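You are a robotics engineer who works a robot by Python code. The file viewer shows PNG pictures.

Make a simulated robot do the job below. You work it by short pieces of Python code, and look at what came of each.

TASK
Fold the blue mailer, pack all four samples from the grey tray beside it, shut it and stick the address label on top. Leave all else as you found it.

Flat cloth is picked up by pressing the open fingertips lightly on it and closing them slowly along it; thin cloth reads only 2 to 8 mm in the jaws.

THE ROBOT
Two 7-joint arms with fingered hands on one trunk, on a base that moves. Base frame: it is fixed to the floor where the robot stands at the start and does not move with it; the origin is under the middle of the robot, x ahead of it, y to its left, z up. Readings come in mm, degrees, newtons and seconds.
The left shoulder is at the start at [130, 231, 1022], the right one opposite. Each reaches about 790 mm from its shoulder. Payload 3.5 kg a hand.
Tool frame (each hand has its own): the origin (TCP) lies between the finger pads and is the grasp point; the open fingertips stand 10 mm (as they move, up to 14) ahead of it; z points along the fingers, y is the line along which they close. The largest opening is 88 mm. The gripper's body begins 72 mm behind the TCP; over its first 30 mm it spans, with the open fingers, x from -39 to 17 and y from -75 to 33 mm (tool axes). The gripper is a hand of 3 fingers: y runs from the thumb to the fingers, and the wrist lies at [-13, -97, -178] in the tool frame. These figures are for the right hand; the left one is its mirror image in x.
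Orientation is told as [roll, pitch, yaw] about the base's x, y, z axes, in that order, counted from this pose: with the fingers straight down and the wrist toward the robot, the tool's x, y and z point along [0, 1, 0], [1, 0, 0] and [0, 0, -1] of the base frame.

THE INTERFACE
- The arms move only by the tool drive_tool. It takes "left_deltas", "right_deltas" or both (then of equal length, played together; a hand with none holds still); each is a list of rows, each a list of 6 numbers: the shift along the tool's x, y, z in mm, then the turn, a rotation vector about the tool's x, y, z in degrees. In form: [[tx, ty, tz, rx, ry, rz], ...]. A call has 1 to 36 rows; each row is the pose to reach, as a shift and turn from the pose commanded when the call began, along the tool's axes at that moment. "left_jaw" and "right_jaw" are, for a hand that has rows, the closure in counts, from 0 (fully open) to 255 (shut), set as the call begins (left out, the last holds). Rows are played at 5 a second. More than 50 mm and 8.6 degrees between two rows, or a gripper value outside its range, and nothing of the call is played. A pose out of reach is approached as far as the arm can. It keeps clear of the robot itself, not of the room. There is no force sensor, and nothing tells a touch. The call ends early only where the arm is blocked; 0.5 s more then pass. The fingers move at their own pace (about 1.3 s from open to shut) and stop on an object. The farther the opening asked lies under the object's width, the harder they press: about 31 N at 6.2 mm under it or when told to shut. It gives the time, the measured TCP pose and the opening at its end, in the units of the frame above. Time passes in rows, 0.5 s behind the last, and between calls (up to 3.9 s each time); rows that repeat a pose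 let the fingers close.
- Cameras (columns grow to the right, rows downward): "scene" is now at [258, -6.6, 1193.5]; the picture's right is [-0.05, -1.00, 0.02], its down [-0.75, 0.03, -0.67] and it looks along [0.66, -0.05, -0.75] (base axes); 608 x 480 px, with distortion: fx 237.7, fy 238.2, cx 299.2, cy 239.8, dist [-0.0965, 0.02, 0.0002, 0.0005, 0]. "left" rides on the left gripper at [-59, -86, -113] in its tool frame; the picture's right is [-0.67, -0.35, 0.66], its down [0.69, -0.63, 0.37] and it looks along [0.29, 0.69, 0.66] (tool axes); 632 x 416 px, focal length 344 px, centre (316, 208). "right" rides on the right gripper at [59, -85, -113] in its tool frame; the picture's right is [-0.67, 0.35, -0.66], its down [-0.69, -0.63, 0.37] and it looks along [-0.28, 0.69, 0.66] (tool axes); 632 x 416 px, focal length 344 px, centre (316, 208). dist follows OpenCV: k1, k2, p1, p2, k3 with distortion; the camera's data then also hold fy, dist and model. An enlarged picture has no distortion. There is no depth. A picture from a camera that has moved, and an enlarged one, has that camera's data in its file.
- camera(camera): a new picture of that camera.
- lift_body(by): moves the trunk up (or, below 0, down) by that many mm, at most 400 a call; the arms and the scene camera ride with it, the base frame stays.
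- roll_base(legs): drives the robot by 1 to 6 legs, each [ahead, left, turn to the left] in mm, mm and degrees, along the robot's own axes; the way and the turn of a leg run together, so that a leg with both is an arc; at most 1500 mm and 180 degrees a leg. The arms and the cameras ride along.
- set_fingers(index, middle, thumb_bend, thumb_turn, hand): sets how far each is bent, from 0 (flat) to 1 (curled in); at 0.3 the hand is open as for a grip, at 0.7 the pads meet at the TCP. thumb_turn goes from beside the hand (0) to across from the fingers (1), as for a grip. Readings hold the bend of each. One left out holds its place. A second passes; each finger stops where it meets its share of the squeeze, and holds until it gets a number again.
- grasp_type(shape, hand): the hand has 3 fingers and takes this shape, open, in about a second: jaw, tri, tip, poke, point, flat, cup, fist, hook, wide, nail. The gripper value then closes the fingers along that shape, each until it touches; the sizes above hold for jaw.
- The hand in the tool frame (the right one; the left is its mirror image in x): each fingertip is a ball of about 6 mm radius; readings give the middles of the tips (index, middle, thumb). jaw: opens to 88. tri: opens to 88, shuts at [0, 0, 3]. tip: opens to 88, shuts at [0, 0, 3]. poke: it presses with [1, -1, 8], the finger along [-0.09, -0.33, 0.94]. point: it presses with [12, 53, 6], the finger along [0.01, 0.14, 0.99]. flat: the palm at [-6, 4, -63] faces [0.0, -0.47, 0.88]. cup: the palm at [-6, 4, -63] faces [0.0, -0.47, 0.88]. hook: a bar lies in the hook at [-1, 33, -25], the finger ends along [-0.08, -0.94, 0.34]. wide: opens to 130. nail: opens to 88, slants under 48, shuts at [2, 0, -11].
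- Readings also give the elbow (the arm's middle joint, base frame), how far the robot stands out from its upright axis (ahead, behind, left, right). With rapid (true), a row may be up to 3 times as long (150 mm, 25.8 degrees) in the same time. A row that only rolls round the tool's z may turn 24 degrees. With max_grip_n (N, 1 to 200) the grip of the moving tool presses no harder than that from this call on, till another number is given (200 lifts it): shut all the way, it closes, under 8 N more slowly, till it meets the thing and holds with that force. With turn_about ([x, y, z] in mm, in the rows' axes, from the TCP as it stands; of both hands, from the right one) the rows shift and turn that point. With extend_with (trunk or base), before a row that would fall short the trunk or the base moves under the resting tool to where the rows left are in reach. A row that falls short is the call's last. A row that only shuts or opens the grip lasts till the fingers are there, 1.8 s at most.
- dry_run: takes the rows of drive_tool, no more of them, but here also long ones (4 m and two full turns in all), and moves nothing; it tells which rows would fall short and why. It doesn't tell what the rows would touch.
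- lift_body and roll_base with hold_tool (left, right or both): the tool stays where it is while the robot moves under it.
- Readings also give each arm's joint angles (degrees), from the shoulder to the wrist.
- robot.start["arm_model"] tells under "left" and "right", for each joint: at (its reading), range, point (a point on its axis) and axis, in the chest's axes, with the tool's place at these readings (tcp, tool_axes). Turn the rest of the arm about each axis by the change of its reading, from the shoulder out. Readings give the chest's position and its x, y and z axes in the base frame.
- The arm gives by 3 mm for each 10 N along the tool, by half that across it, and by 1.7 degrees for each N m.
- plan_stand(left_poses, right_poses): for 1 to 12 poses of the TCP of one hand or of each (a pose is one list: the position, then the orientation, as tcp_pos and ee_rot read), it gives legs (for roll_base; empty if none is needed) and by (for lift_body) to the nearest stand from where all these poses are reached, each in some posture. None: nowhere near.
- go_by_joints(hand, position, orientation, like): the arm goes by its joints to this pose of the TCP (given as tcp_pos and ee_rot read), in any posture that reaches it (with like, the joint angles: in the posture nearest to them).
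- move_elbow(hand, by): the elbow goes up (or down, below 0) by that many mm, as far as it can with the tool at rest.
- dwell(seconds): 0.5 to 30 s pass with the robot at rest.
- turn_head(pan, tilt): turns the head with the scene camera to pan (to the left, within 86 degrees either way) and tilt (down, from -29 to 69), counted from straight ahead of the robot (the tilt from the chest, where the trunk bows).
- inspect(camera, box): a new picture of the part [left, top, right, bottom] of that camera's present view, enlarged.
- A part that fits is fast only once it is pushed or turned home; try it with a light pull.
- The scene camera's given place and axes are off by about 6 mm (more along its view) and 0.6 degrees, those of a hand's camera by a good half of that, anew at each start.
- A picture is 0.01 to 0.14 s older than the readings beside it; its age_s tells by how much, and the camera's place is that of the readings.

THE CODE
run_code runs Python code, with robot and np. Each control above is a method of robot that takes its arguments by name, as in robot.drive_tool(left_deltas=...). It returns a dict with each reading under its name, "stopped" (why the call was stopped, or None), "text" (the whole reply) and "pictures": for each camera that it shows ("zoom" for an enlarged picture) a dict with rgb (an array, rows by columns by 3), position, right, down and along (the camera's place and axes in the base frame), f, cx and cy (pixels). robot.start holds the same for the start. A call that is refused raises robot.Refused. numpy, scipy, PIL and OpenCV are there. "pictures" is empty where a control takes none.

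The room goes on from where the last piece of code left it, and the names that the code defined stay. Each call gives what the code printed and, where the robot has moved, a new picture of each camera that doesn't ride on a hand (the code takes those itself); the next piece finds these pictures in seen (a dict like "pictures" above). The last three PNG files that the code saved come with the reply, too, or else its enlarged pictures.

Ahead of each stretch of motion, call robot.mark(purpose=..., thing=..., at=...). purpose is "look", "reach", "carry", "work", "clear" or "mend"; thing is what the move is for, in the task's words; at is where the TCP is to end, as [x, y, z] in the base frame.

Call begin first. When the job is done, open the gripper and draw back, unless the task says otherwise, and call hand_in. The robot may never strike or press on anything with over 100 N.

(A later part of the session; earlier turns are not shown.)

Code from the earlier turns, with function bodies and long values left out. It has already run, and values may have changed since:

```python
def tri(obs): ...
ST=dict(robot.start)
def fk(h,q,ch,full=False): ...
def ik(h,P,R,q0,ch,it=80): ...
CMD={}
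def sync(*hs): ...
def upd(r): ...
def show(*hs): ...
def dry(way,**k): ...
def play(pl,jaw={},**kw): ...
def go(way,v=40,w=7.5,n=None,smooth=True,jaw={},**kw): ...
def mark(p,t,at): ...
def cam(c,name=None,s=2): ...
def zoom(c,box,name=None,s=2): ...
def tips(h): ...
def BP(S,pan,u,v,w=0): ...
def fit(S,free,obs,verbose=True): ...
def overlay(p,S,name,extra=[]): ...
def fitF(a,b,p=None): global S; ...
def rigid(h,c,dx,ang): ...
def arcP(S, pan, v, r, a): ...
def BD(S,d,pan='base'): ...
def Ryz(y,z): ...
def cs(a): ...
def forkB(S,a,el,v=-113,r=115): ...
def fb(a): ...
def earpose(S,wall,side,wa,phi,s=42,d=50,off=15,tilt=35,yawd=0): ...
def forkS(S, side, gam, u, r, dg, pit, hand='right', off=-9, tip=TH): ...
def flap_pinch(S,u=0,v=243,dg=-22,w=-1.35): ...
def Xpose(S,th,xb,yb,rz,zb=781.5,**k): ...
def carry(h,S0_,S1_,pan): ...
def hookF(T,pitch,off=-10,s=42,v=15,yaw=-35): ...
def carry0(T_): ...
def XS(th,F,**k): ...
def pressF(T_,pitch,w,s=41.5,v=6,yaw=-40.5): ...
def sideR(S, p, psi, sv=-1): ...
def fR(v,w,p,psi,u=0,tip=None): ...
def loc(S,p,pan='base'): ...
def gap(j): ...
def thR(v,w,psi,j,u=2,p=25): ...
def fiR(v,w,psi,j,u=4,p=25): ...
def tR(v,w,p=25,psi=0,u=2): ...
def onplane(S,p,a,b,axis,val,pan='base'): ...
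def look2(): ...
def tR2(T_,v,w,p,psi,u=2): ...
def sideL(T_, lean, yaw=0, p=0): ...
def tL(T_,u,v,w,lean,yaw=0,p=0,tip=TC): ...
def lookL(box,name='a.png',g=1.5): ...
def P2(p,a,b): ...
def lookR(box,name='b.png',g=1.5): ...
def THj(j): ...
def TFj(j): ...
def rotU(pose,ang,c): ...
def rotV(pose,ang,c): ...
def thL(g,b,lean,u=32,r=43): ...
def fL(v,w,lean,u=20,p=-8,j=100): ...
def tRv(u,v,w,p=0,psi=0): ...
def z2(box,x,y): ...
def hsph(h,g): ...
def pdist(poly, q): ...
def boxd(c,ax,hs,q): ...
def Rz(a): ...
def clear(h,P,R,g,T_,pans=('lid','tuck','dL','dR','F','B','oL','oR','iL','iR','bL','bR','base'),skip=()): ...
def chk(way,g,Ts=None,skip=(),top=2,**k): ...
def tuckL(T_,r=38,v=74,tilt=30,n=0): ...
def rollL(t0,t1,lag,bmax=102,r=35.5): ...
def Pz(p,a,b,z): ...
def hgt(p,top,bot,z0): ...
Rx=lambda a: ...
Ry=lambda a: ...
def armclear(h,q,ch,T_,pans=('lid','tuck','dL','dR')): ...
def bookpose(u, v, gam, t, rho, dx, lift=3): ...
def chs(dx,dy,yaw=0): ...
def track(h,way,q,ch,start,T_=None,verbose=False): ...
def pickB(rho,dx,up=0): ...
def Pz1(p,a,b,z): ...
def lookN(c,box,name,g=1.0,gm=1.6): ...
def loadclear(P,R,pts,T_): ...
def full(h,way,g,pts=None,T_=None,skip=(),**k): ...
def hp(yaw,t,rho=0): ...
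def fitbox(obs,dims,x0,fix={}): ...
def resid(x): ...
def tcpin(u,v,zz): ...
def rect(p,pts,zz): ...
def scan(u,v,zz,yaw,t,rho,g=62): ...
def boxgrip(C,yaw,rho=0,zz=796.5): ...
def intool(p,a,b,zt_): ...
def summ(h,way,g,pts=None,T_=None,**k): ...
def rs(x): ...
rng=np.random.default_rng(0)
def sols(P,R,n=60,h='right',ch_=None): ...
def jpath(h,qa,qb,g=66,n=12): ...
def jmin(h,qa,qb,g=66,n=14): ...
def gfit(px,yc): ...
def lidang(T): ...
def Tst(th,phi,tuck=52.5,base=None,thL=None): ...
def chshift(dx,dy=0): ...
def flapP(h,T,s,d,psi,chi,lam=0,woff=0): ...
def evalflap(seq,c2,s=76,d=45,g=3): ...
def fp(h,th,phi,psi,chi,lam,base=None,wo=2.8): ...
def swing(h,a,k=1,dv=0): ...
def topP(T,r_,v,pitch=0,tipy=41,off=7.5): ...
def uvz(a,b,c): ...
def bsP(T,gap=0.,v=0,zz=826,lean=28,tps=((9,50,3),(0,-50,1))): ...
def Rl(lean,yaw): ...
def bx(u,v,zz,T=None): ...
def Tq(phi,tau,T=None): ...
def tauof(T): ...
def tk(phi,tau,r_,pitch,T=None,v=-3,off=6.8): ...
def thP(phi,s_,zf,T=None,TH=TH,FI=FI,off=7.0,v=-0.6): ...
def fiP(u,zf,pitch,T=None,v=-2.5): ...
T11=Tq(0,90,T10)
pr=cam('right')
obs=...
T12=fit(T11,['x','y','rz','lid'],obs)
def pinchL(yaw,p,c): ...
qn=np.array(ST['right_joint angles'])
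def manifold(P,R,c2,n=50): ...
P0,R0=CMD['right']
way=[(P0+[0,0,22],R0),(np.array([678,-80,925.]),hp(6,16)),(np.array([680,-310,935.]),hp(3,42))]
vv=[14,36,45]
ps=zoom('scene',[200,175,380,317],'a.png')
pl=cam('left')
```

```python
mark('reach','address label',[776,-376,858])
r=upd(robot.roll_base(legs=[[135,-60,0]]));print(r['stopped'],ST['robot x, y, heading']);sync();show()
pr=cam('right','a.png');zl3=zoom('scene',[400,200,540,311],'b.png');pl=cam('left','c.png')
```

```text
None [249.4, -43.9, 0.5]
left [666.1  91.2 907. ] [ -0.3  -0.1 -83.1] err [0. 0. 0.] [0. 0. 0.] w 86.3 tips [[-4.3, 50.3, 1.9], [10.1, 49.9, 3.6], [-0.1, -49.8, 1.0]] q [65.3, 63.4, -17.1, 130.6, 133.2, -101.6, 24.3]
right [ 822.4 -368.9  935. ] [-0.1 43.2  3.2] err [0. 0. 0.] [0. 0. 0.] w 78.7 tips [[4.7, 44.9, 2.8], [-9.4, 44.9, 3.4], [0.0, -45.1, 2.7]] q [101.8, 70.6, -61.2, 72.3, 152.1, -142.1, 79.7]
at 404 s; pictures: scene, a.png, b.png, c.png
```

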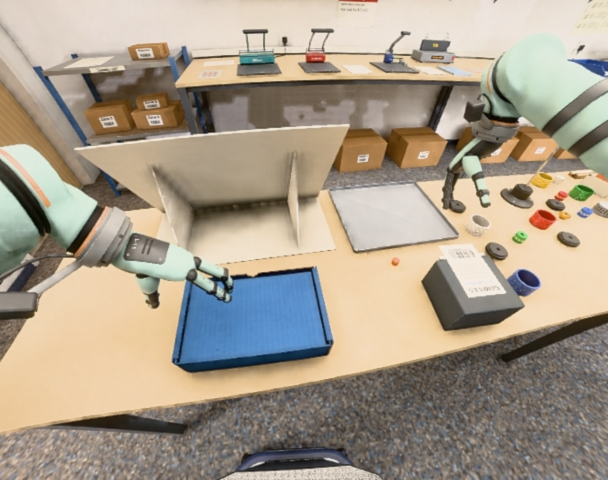

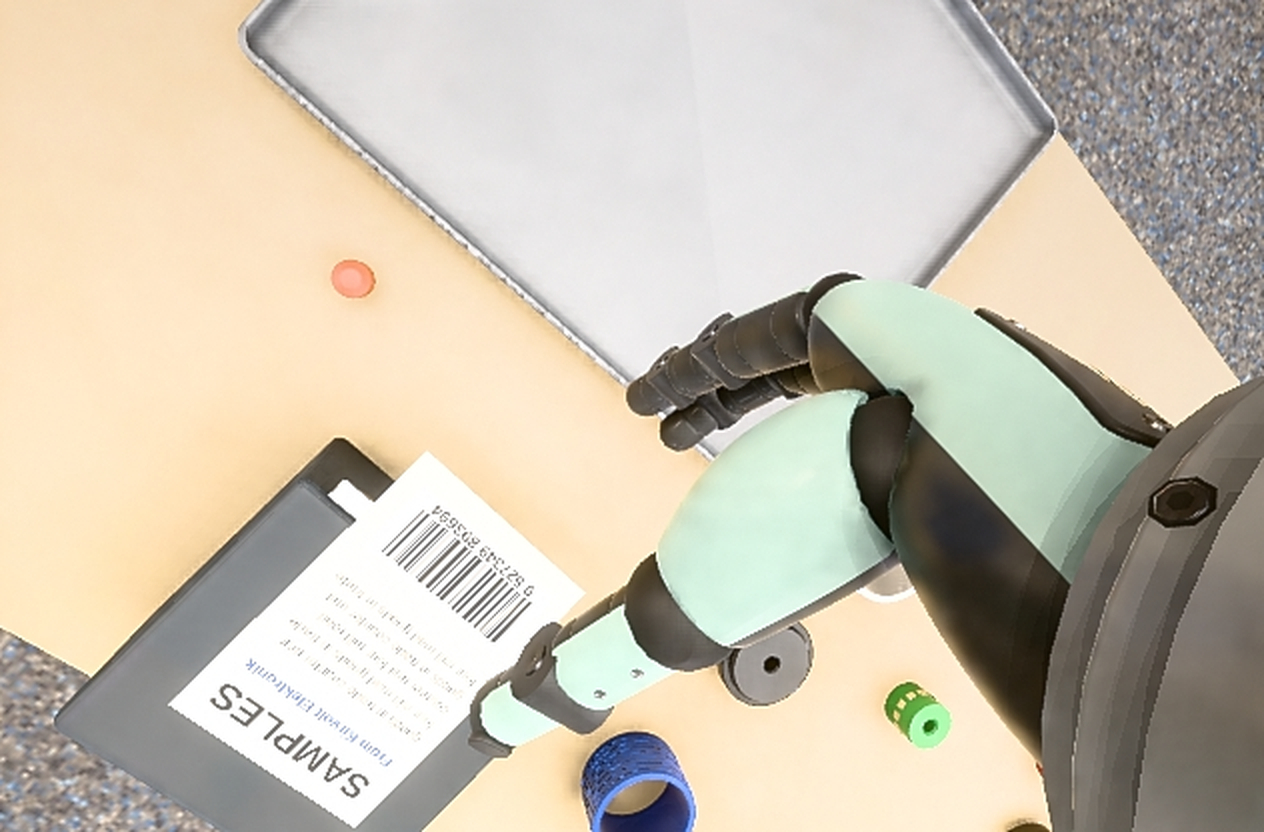

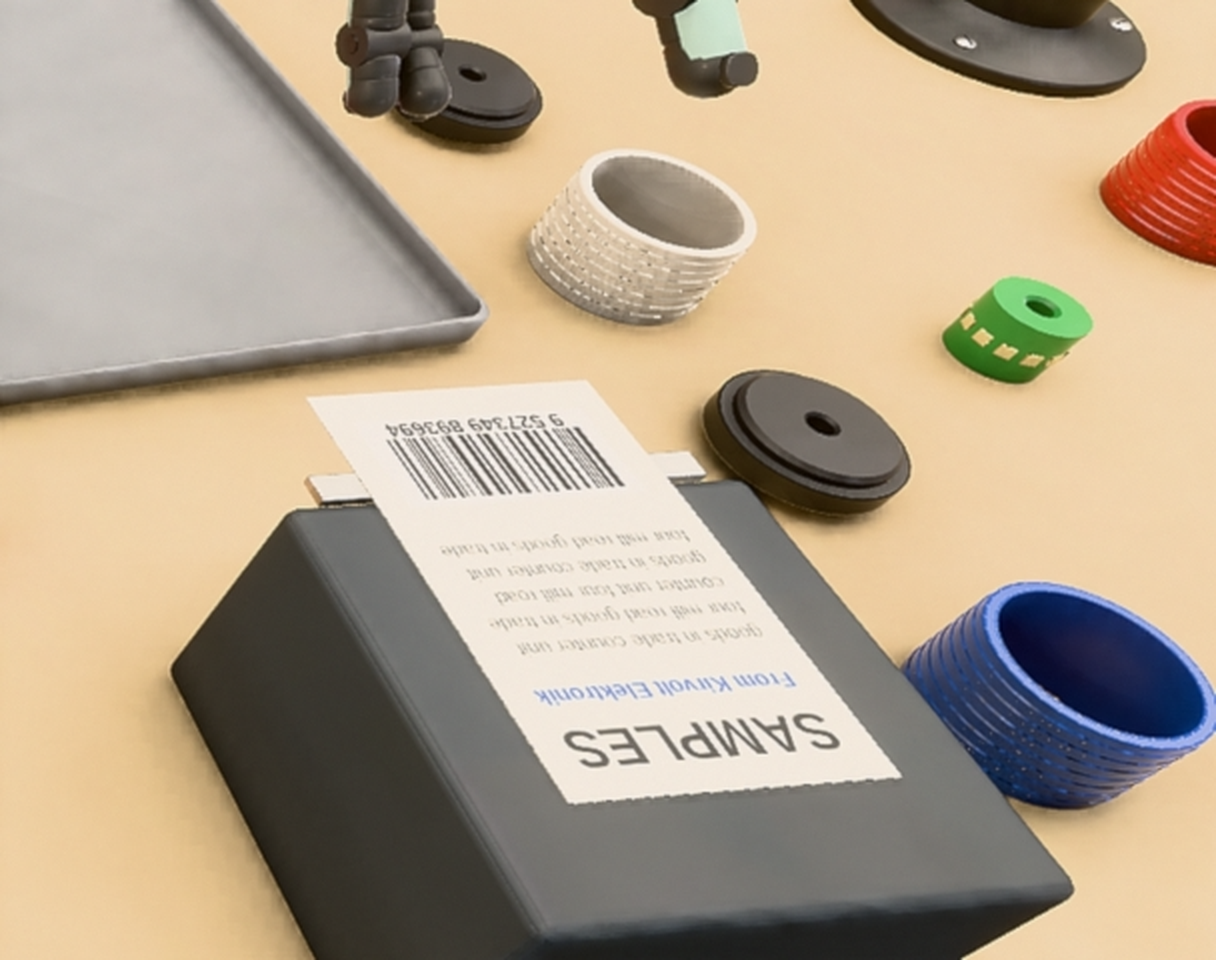

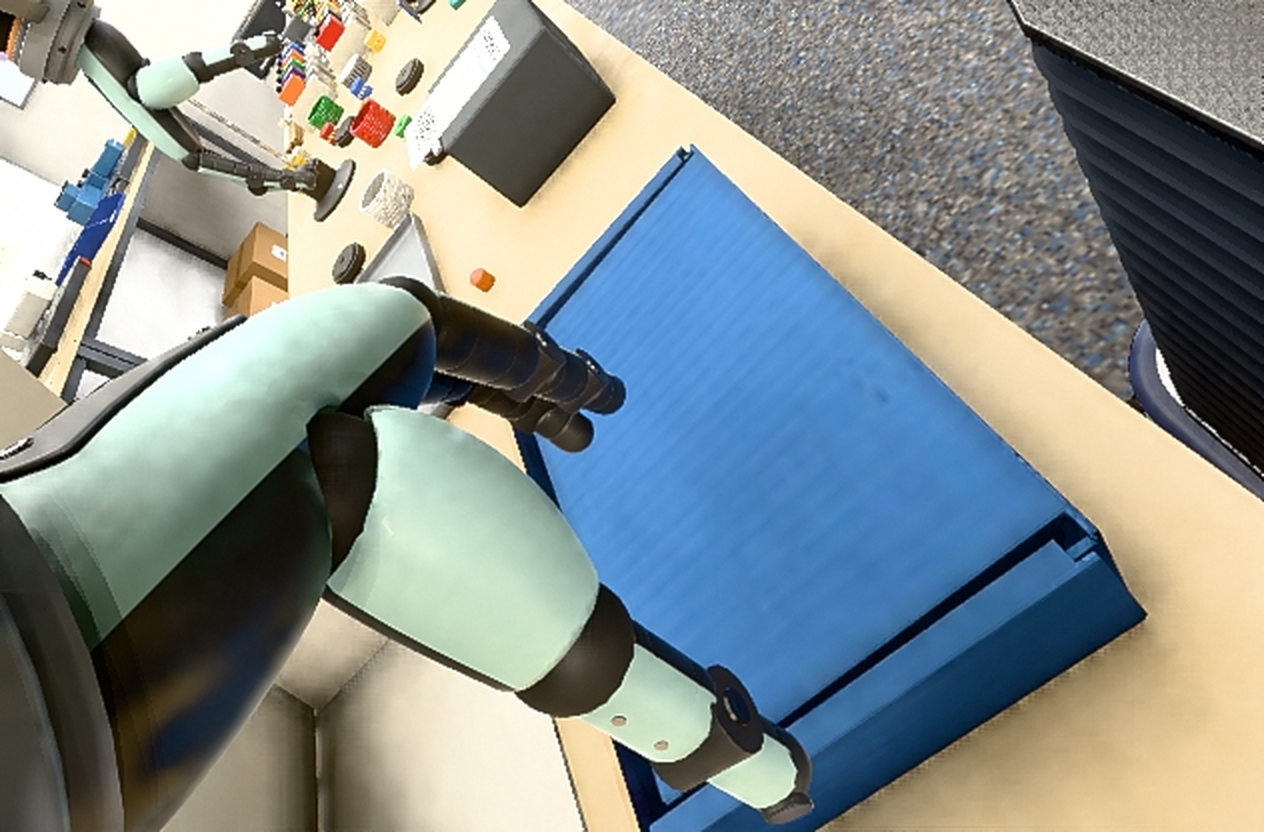

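```python
Lc=[]
for a,b in [((306,397),(428,450)),((587,379),(586,593)),((902,777),(355,828)),((568,804),(168,703))]:
    X,e=tri([P2(zl3,*a),P2(pr,*b)]);print(X.round(1),e);Lc.append(X)
print('bar',tri([P2(zl3,313,476),P2(pr,345,478)]))
print('thumb',tri([P2(zl3,697,68),P2(pr,497,722)]),tips('right').round(1))
print('idx',tri([P2(zl3,371,92),P2(pr,647,397)]))
Pp,Rp=pinchL(2.9,56,[776,-376,858])
way=[(Pp+[38,2,32],hp(2.9,52)),(Pp+[30,1.5,5],Rp),(Pp,Rp)]
full('right',way,38,T_=T12,v=[22,14,10],w=5);dry({'right':way},v=[22,14,10],w=5)
```

```text
[ 790.1 -337.6  854.1] [0.4, 0.4]
[ 793.6 -413.4  854.5] [0.3, 0.3]
[ 679.7 -419.   854.8] [0.1, 0.1]
[ 676.1 -342.7  854.5] [0.3, 0.3]
bar (array([ 764.9, -327.1,  854.4]), [0.9, 0.9])
thumb (array([ 784.6, -367.4,  965.2]), [1.4, 1.4]) [[ 852.9 -362.5  902.2]
 [ 853.3 -376.6  901.8]
 [ 787.7 -370.8  963.9]]
idx (array([ 851.4, -359.9,  902.7]), [0.0, 0.0])
0 [ 821. -371.  913.] [(75, 'disp', 'tipM'), (146, 'stand', 'cam2')]  (138, 'disp', 10) 0.0 [ 100.   68.  -62.   69.  152. -143.   78.]
1 [ 819. -373.  895.] [(62, 'disp', 'tipM'), (142, 'stand', 'cam2')]  (129, 'disp', 10) 0.0 
2 [ 816. -373.  879.] [(51, 'disp', 'th'), (141, 'stand', 'cam2')]  (121, 'disp', 10) 0.0 
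3 [ 812. -373.  866.] [(40, 'disp', 'th'), (142, 'stand', 'cam2')]  (114, 'disp', 10) 0.0 
4 [ 808. -373.  862.] [(33, 'disp', 'th'), (143, 'stand', 'cam2')]  (112, 'disp', 10) 0.1 [  95.   65.  -66.   65.  155. -144.   78.]
5 [ 800. -374.  859.] [(26, 'disp', 'th'), (145, 'stand', 'cam2')]  (114, 'disp', 10) 0.2 
6 [ 791. -374.  858.] [(19, 'disp', 'th'), (148, 'stand', 'cam2')]  (116, 'disp', 1) 0.0 
7 [ 780. -375.  858.] [(14, 'disp', 'th'), (152, 'stand', 'cam2')]  (118, 'disp', 1) 0.0 [  92.   71.  -65.   76.  155. -141.   80.]
8 rows: every row is in reach
right fingertips at the last pose, as now bent (base frame): [[800.0, -368.0, 820.0], [800.0, -382.0, 820.0], [749.0, -375.0, 896.0]]
at 404 s; pictures: scene
```

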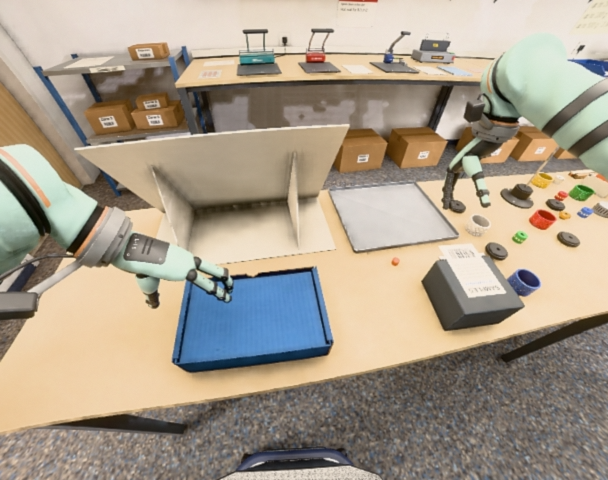

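```python
Pp,Rp=pinchL(2.9,56,[776,-376.3,856.5])
way=[(Pp+[38,2,32],hp(2.9,52)),(Pp+[30,1.5,4],Rp),(Pp,Rp)]
mark('reach','address label',Pp)
r=go({'right':way},v=[20,14,10],w=5,jaw={'right':202})
show('right');print(tips('right').round(1))
z1=lookR([150,120,450,380],'a.png',g=0.8);zl4=zoom('scene',[410,205,510,284],'b.png');zs2=zoom('left',[160,30,280,109],'c.png')
```

```text
right [ 776.1 -374.6  858.7] [-0.3 55.7  2.6] err [-3.7  0.5  2.6] [-0.2 -0.3 -0.1] w 26.2 tips [[5.1, 18.7, 2.8], [-8.4, 20.4, 3.6], [0.3, -19.4, 3.5]] q [94.9, 71.8, -69.5, 77.0, 154.5, -137.0, 77.5]
[[ 784.1 -369.1  841.7]
 [ 785.  -382.6  839.8]
 [ 762.3 -374.9  872.8]]
at 406 s; pictures: scene, a.png, b.png, c.png
```

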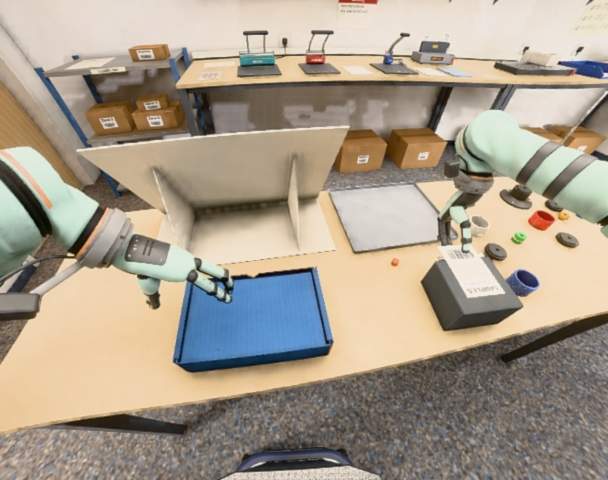

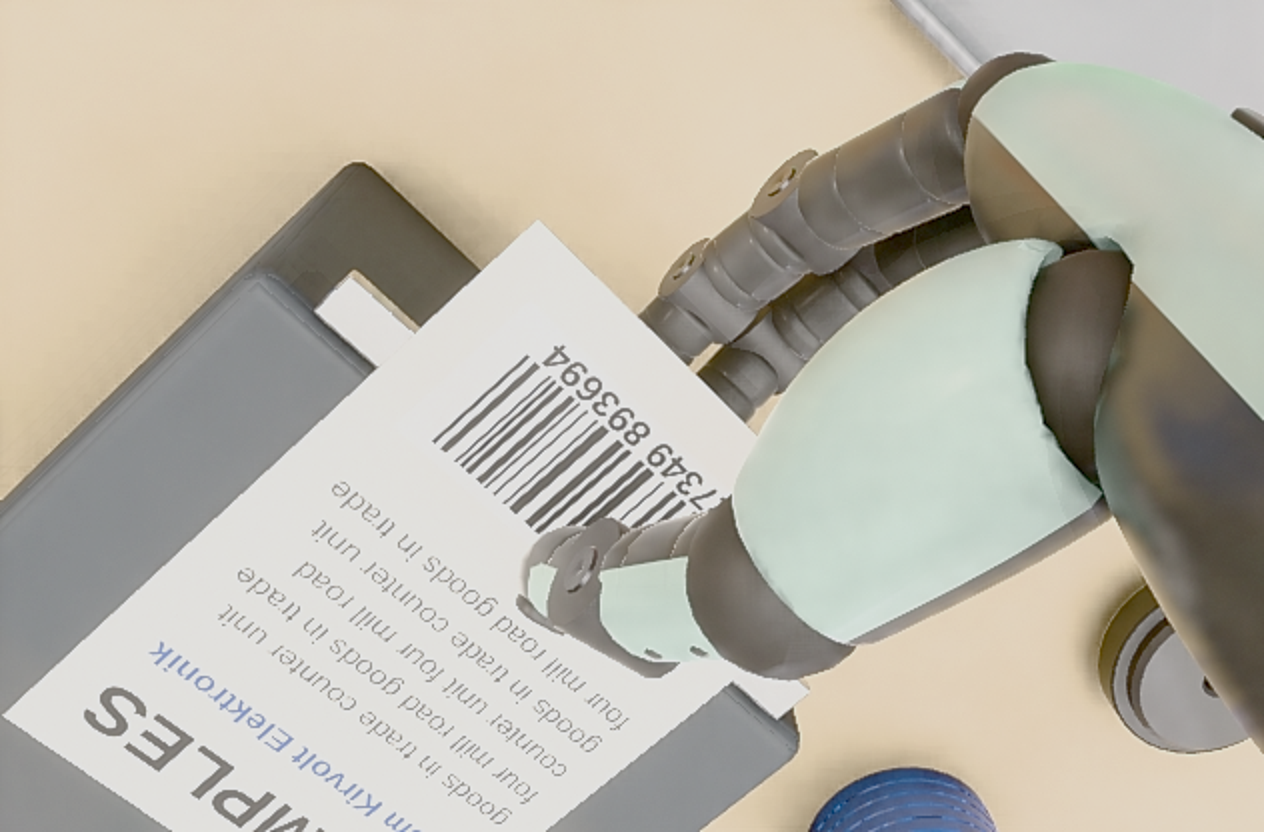

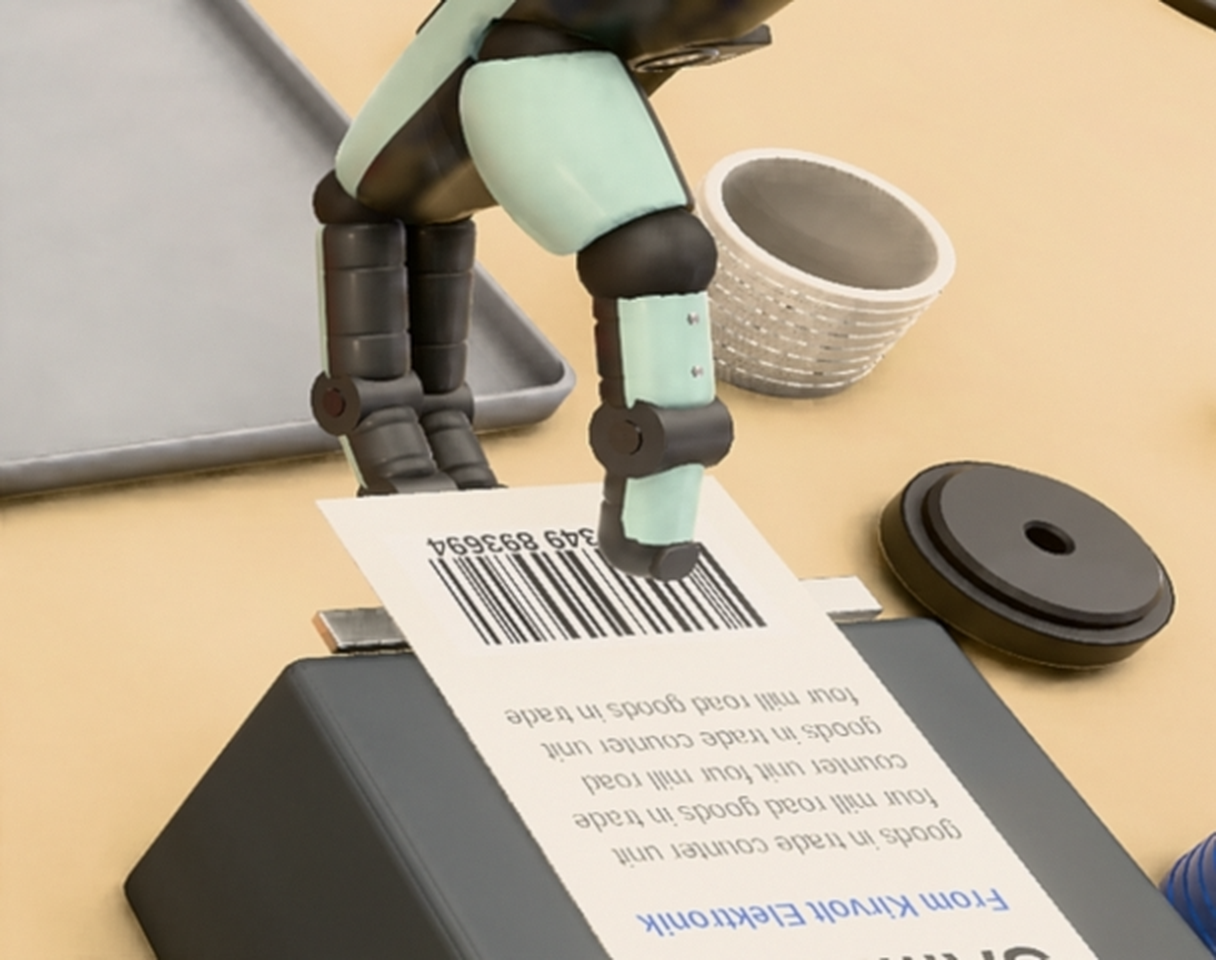

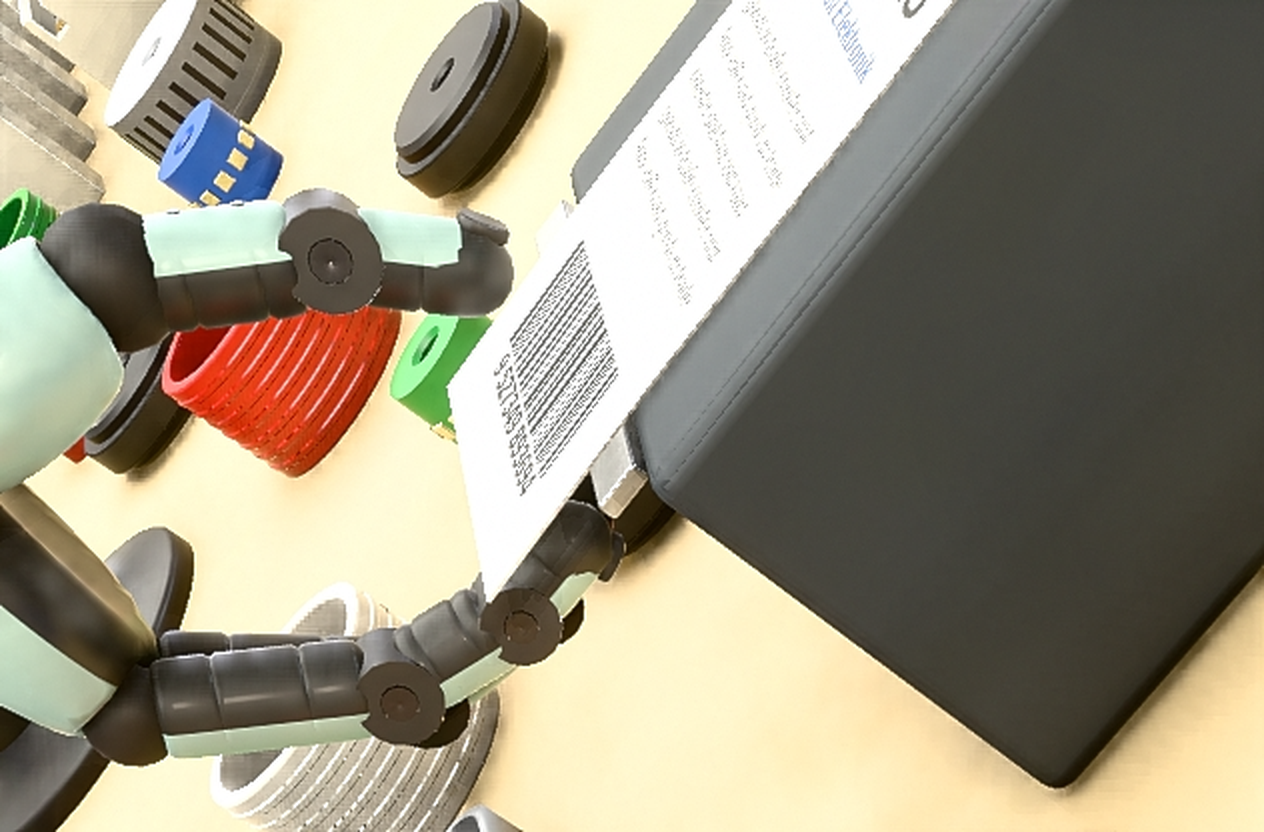

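```python
P0,R0=CMD['right'];P1=P0+[2.2,0,-1.8]
mark('reach','address label',P1)
r=play({'right':(np.array([P1]*3),np.array([R0]*3))},jaw={'right':255},max_grip_n=8)
show('right');print(tips('right').round(1))
z1=lookR([150,120,450,380],'a.png',g=0.8);zl4=zoom('scene',[410,205,540,308],'b.png');zs2=zoom('left',[160,10,310,109],'c.png')
```

```text
right [ 780.5 -375.3  857.1] [-0.1 55.8  2.6] err [-1.5 -0.2  2.8] [-0.  -0.2 -0.2] w 0.0 tips [[5.1, 7.2, 4.2], [-9.0, 4.9, 3.7], [0.5, -9.0, 2.8]] q [94.8, 71.1, -69.4, 75.7, 154.2, -137.0, 76.9]
[[ 780.8 -370.2  848.8]
 [ 780.6 -384.3  851. ]
 [ 773.1 -375.1  863. ]]
at 407 s; pictures: scene, a.png, b.png, c.png
```

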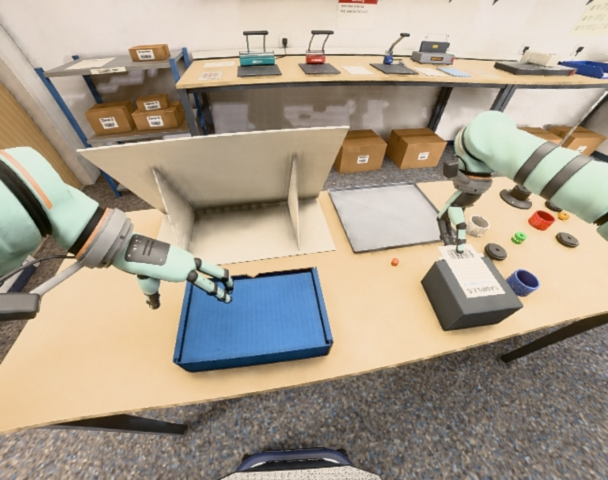

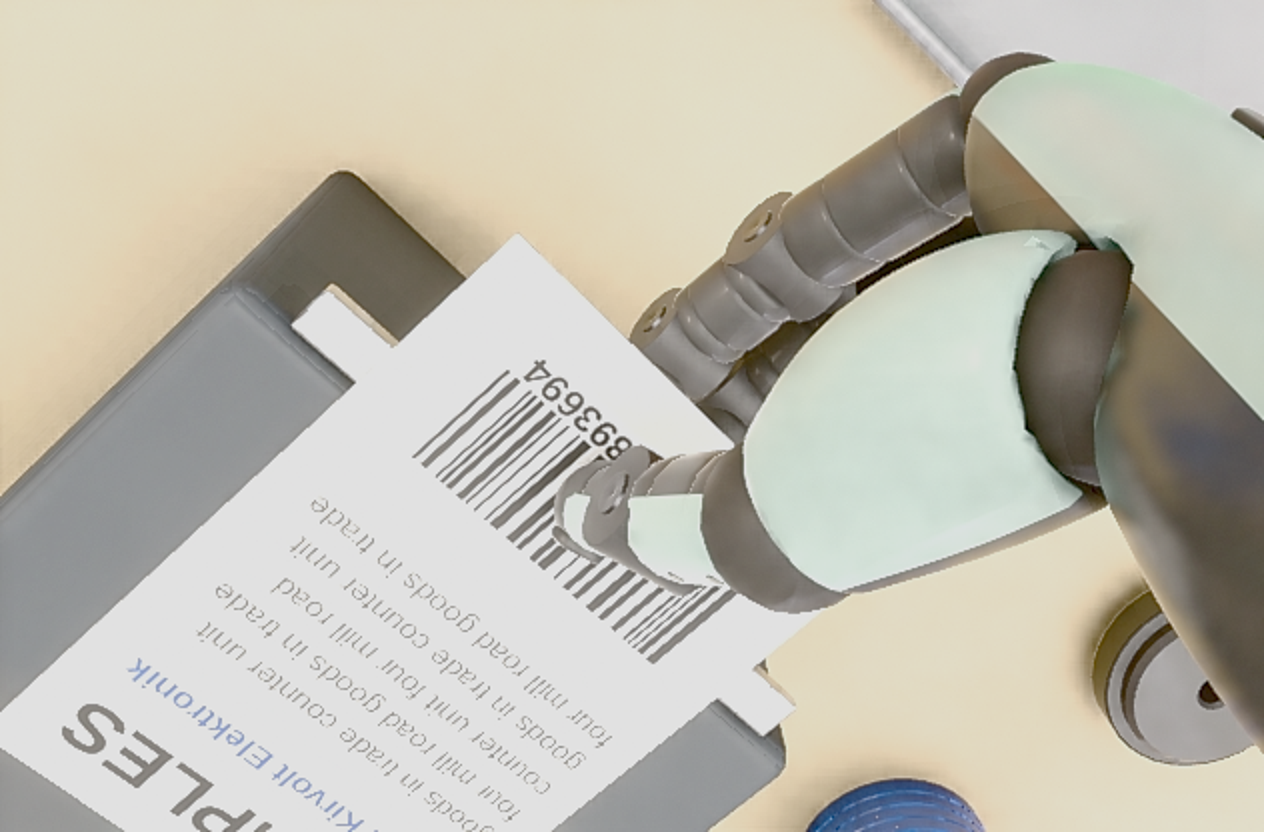

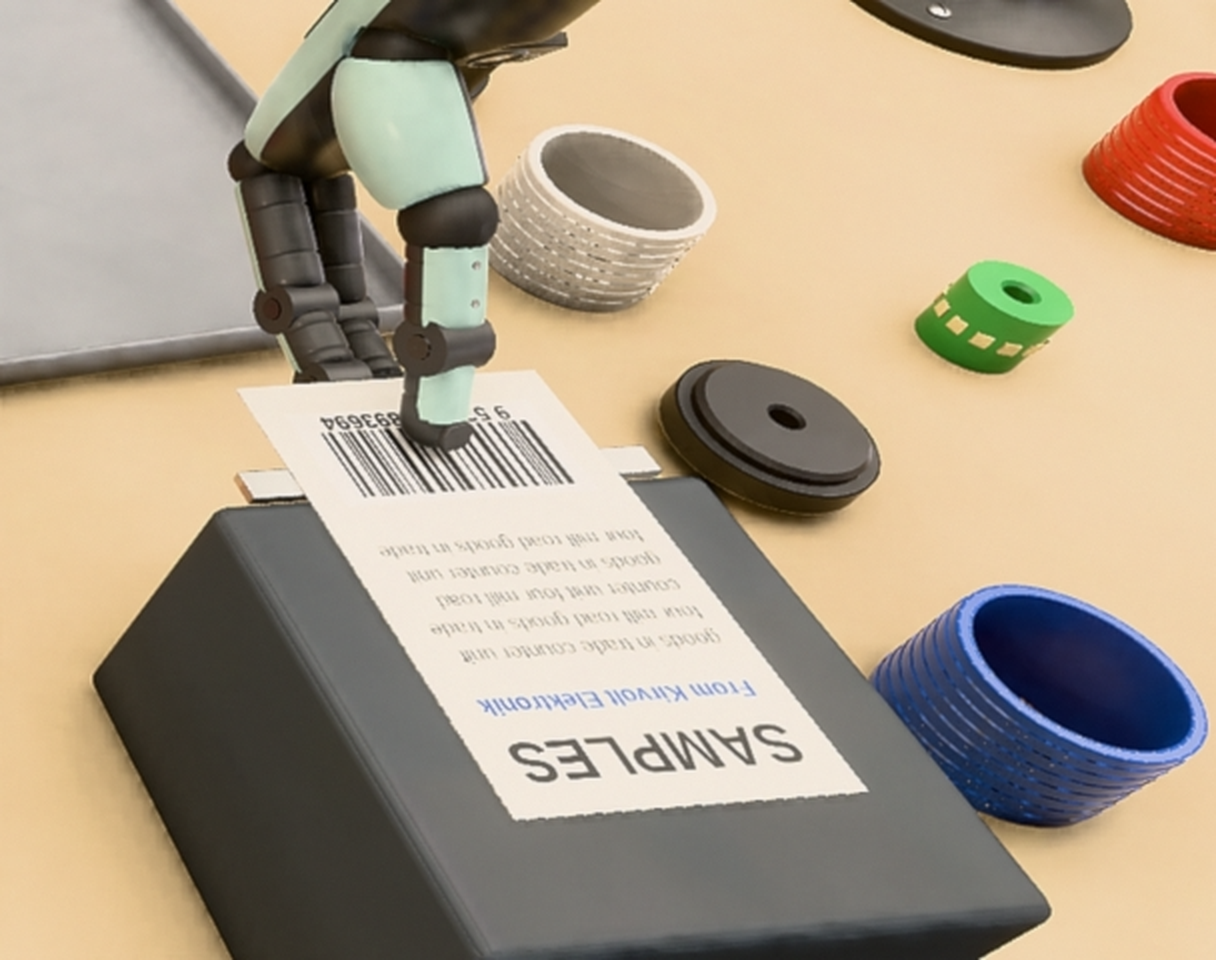

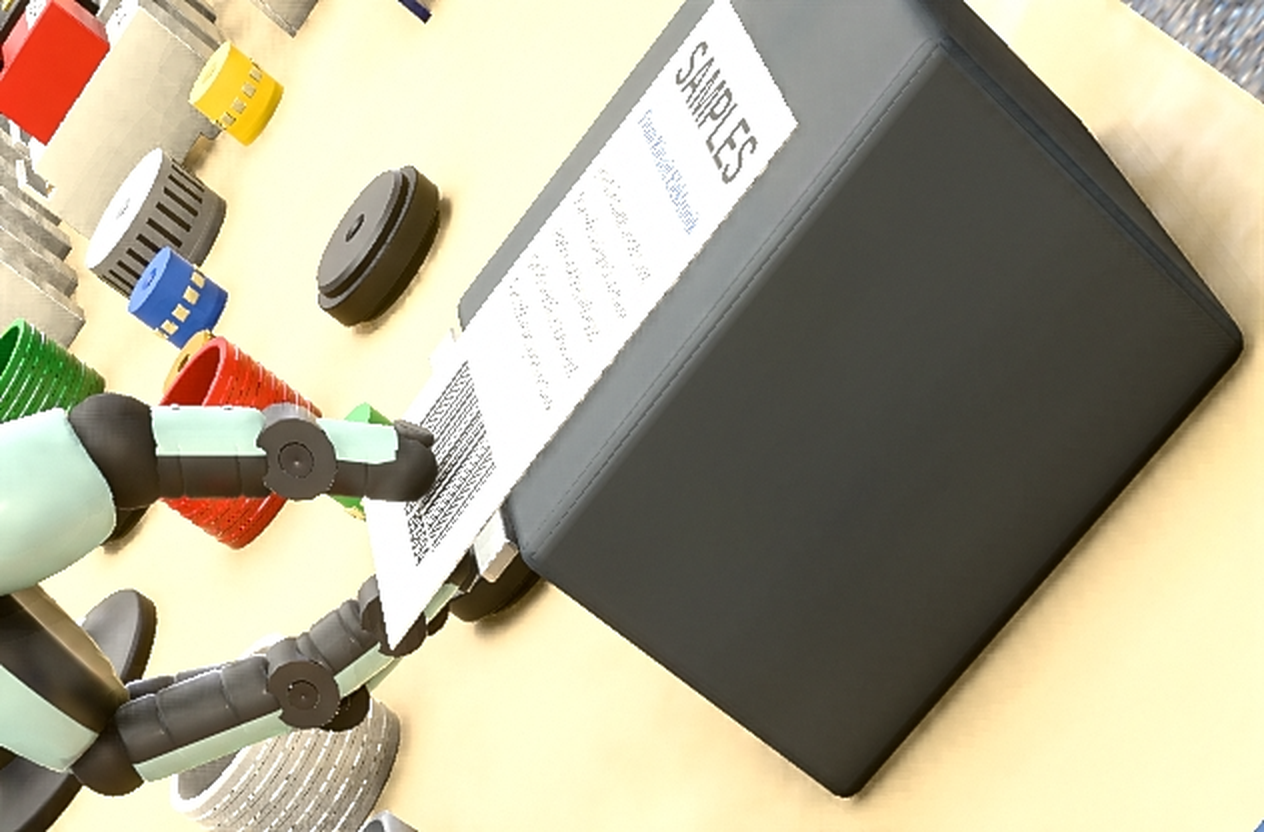

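```python
P0,R0=CMD['right']
mark('carry','address label',P0+[-3,0,28])
r=go({'right':[(P0+[-0.5,0,10],R0),(P0+[-3.5,0,28],R0)]},v=[5,7])
show('right');print(tips('right').round(1))
z1=lookR([50,120,400,400],'a.png',g=0.8);zl4=zoom('scene',[410,205,540,308],'b.png');zs2=zoom('left',[160,0,310,99],'c.png')
```

```text
right [ 776.  -374.1  884.4] [-0.1 55.7  2.8] err [-2.5  1.   2.1] [-0.  -0.3 -0. ] w 0.0 tips [[4.6, 4.2, 3.7], [-9.6, 3.1, 3.8], [0.5, -4.6, 2.1]] q [99.4, 72.9, -72.2, 76.8, 159.3, -139.9, 79.7]
[[ 775.1 -369.5  878.8]
 [ 775.1 -383.8  879.7]
 [ 771.7 -373.8  887. ]]
at 409 s; pictures: scene, a.png, b.png, c.png
```

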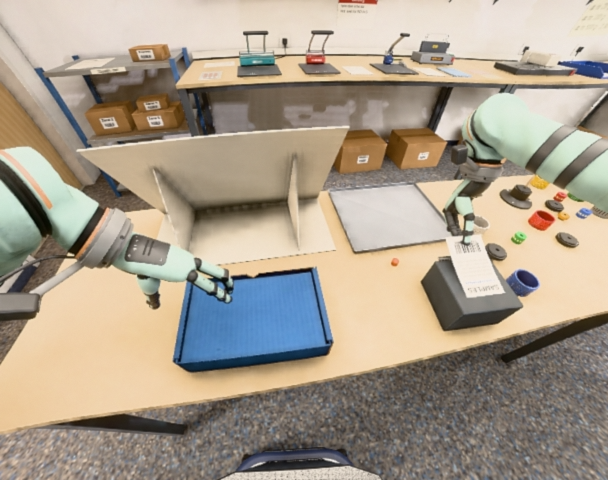

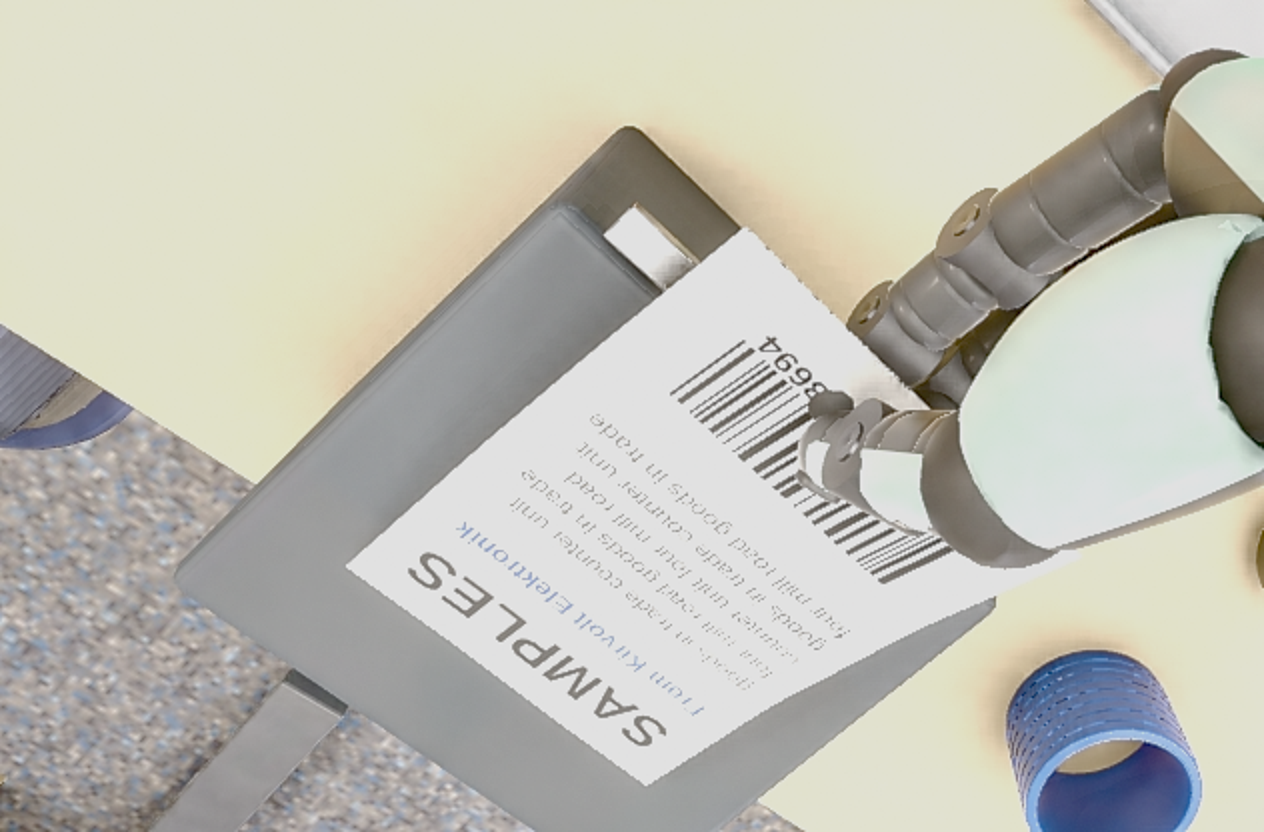

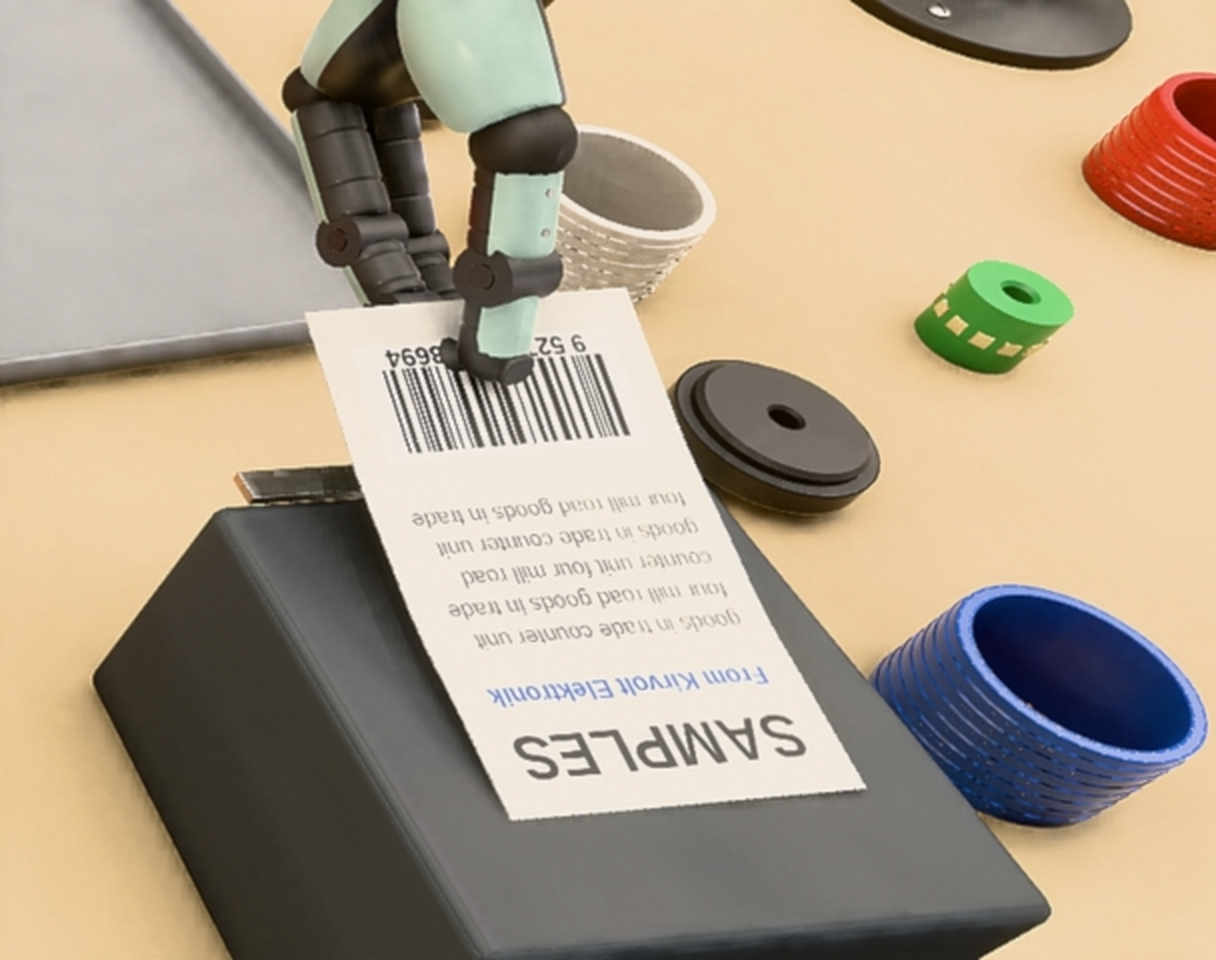

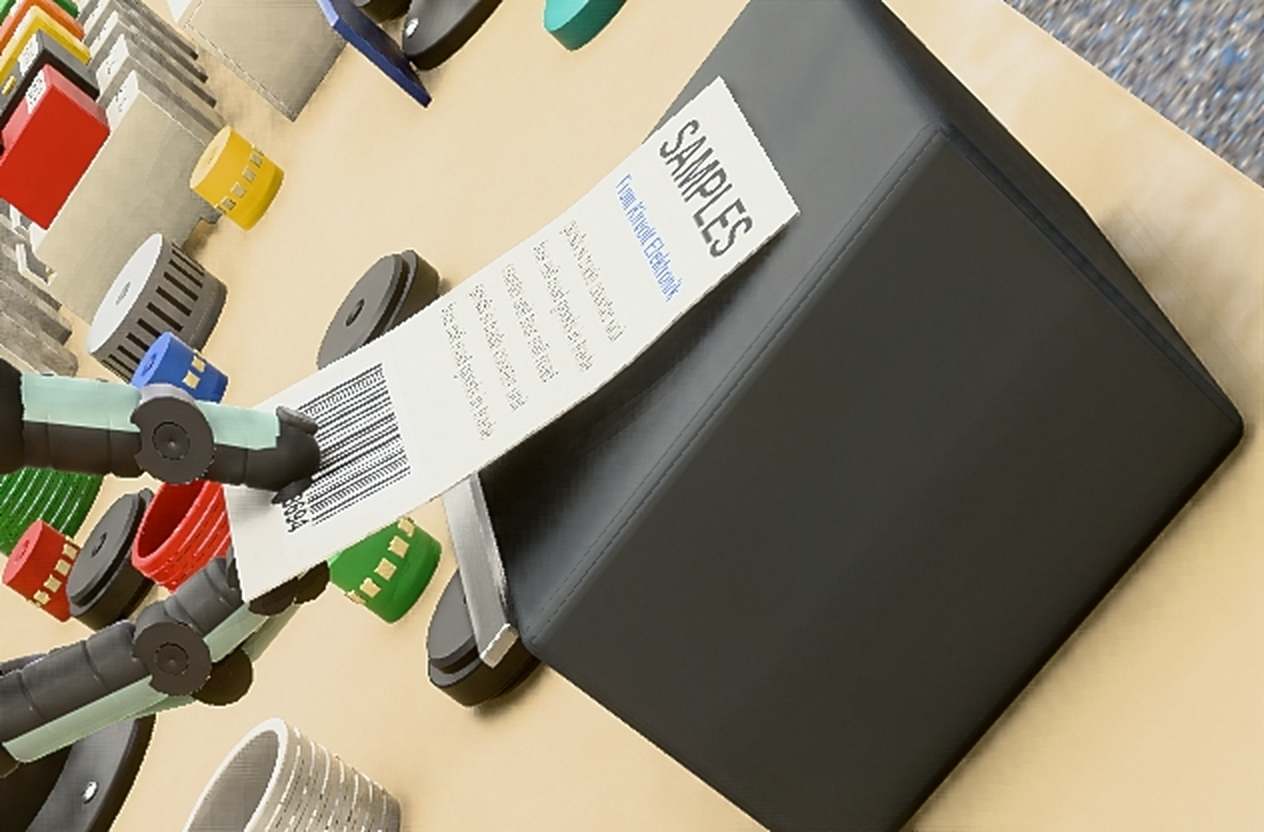

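```python
P0,R0=CMD['right']
way=[(P0+[-8,0,22],R0),(P0+[-22,-1,50],hp(2.9,54))]
dry({'right':way},v=[10,12])
mark('carry','address label',way[-1][0])
r=go({'right':way},v=[10,12])
show('right');print(tips('right').round(1))
z1=lookR([50,120,400,400],'a.png',g=0.8);zl4=zoom('scene',[410,195,550,306],'b.png');zs2=zoom('left',[130,0,310,118],'c.png')
```

```text
5 rows: every row is in reach
right fingertips at the last pose, as now bent (base frame): [[754.0, -370.0, 929.0], [754.0, -385.0, 929.0], [749.0, -375.0, 937.0]]
right [ 754.6 -375.3  932.1] [-0.1 54.1  2.9] err [-1.9  0.8 -0.2] [-0.1  0.1  0.1] w 0.0 tips [[4.6, 4.2, 3.7], [-9.6, 3.1, 3.8], [0.5, -4.6, 2.1]] q [118.9, 79.1, -94.4, 83.0, 163.7, -130.6, 72.9]
[[ 753.8 -370.7  926.5]
 [ 753.8 -385.   927.4]
 [ 750.2 -375.   934.6]]
at 410 s; pictures: scene, a.png, b.png, c.png
```

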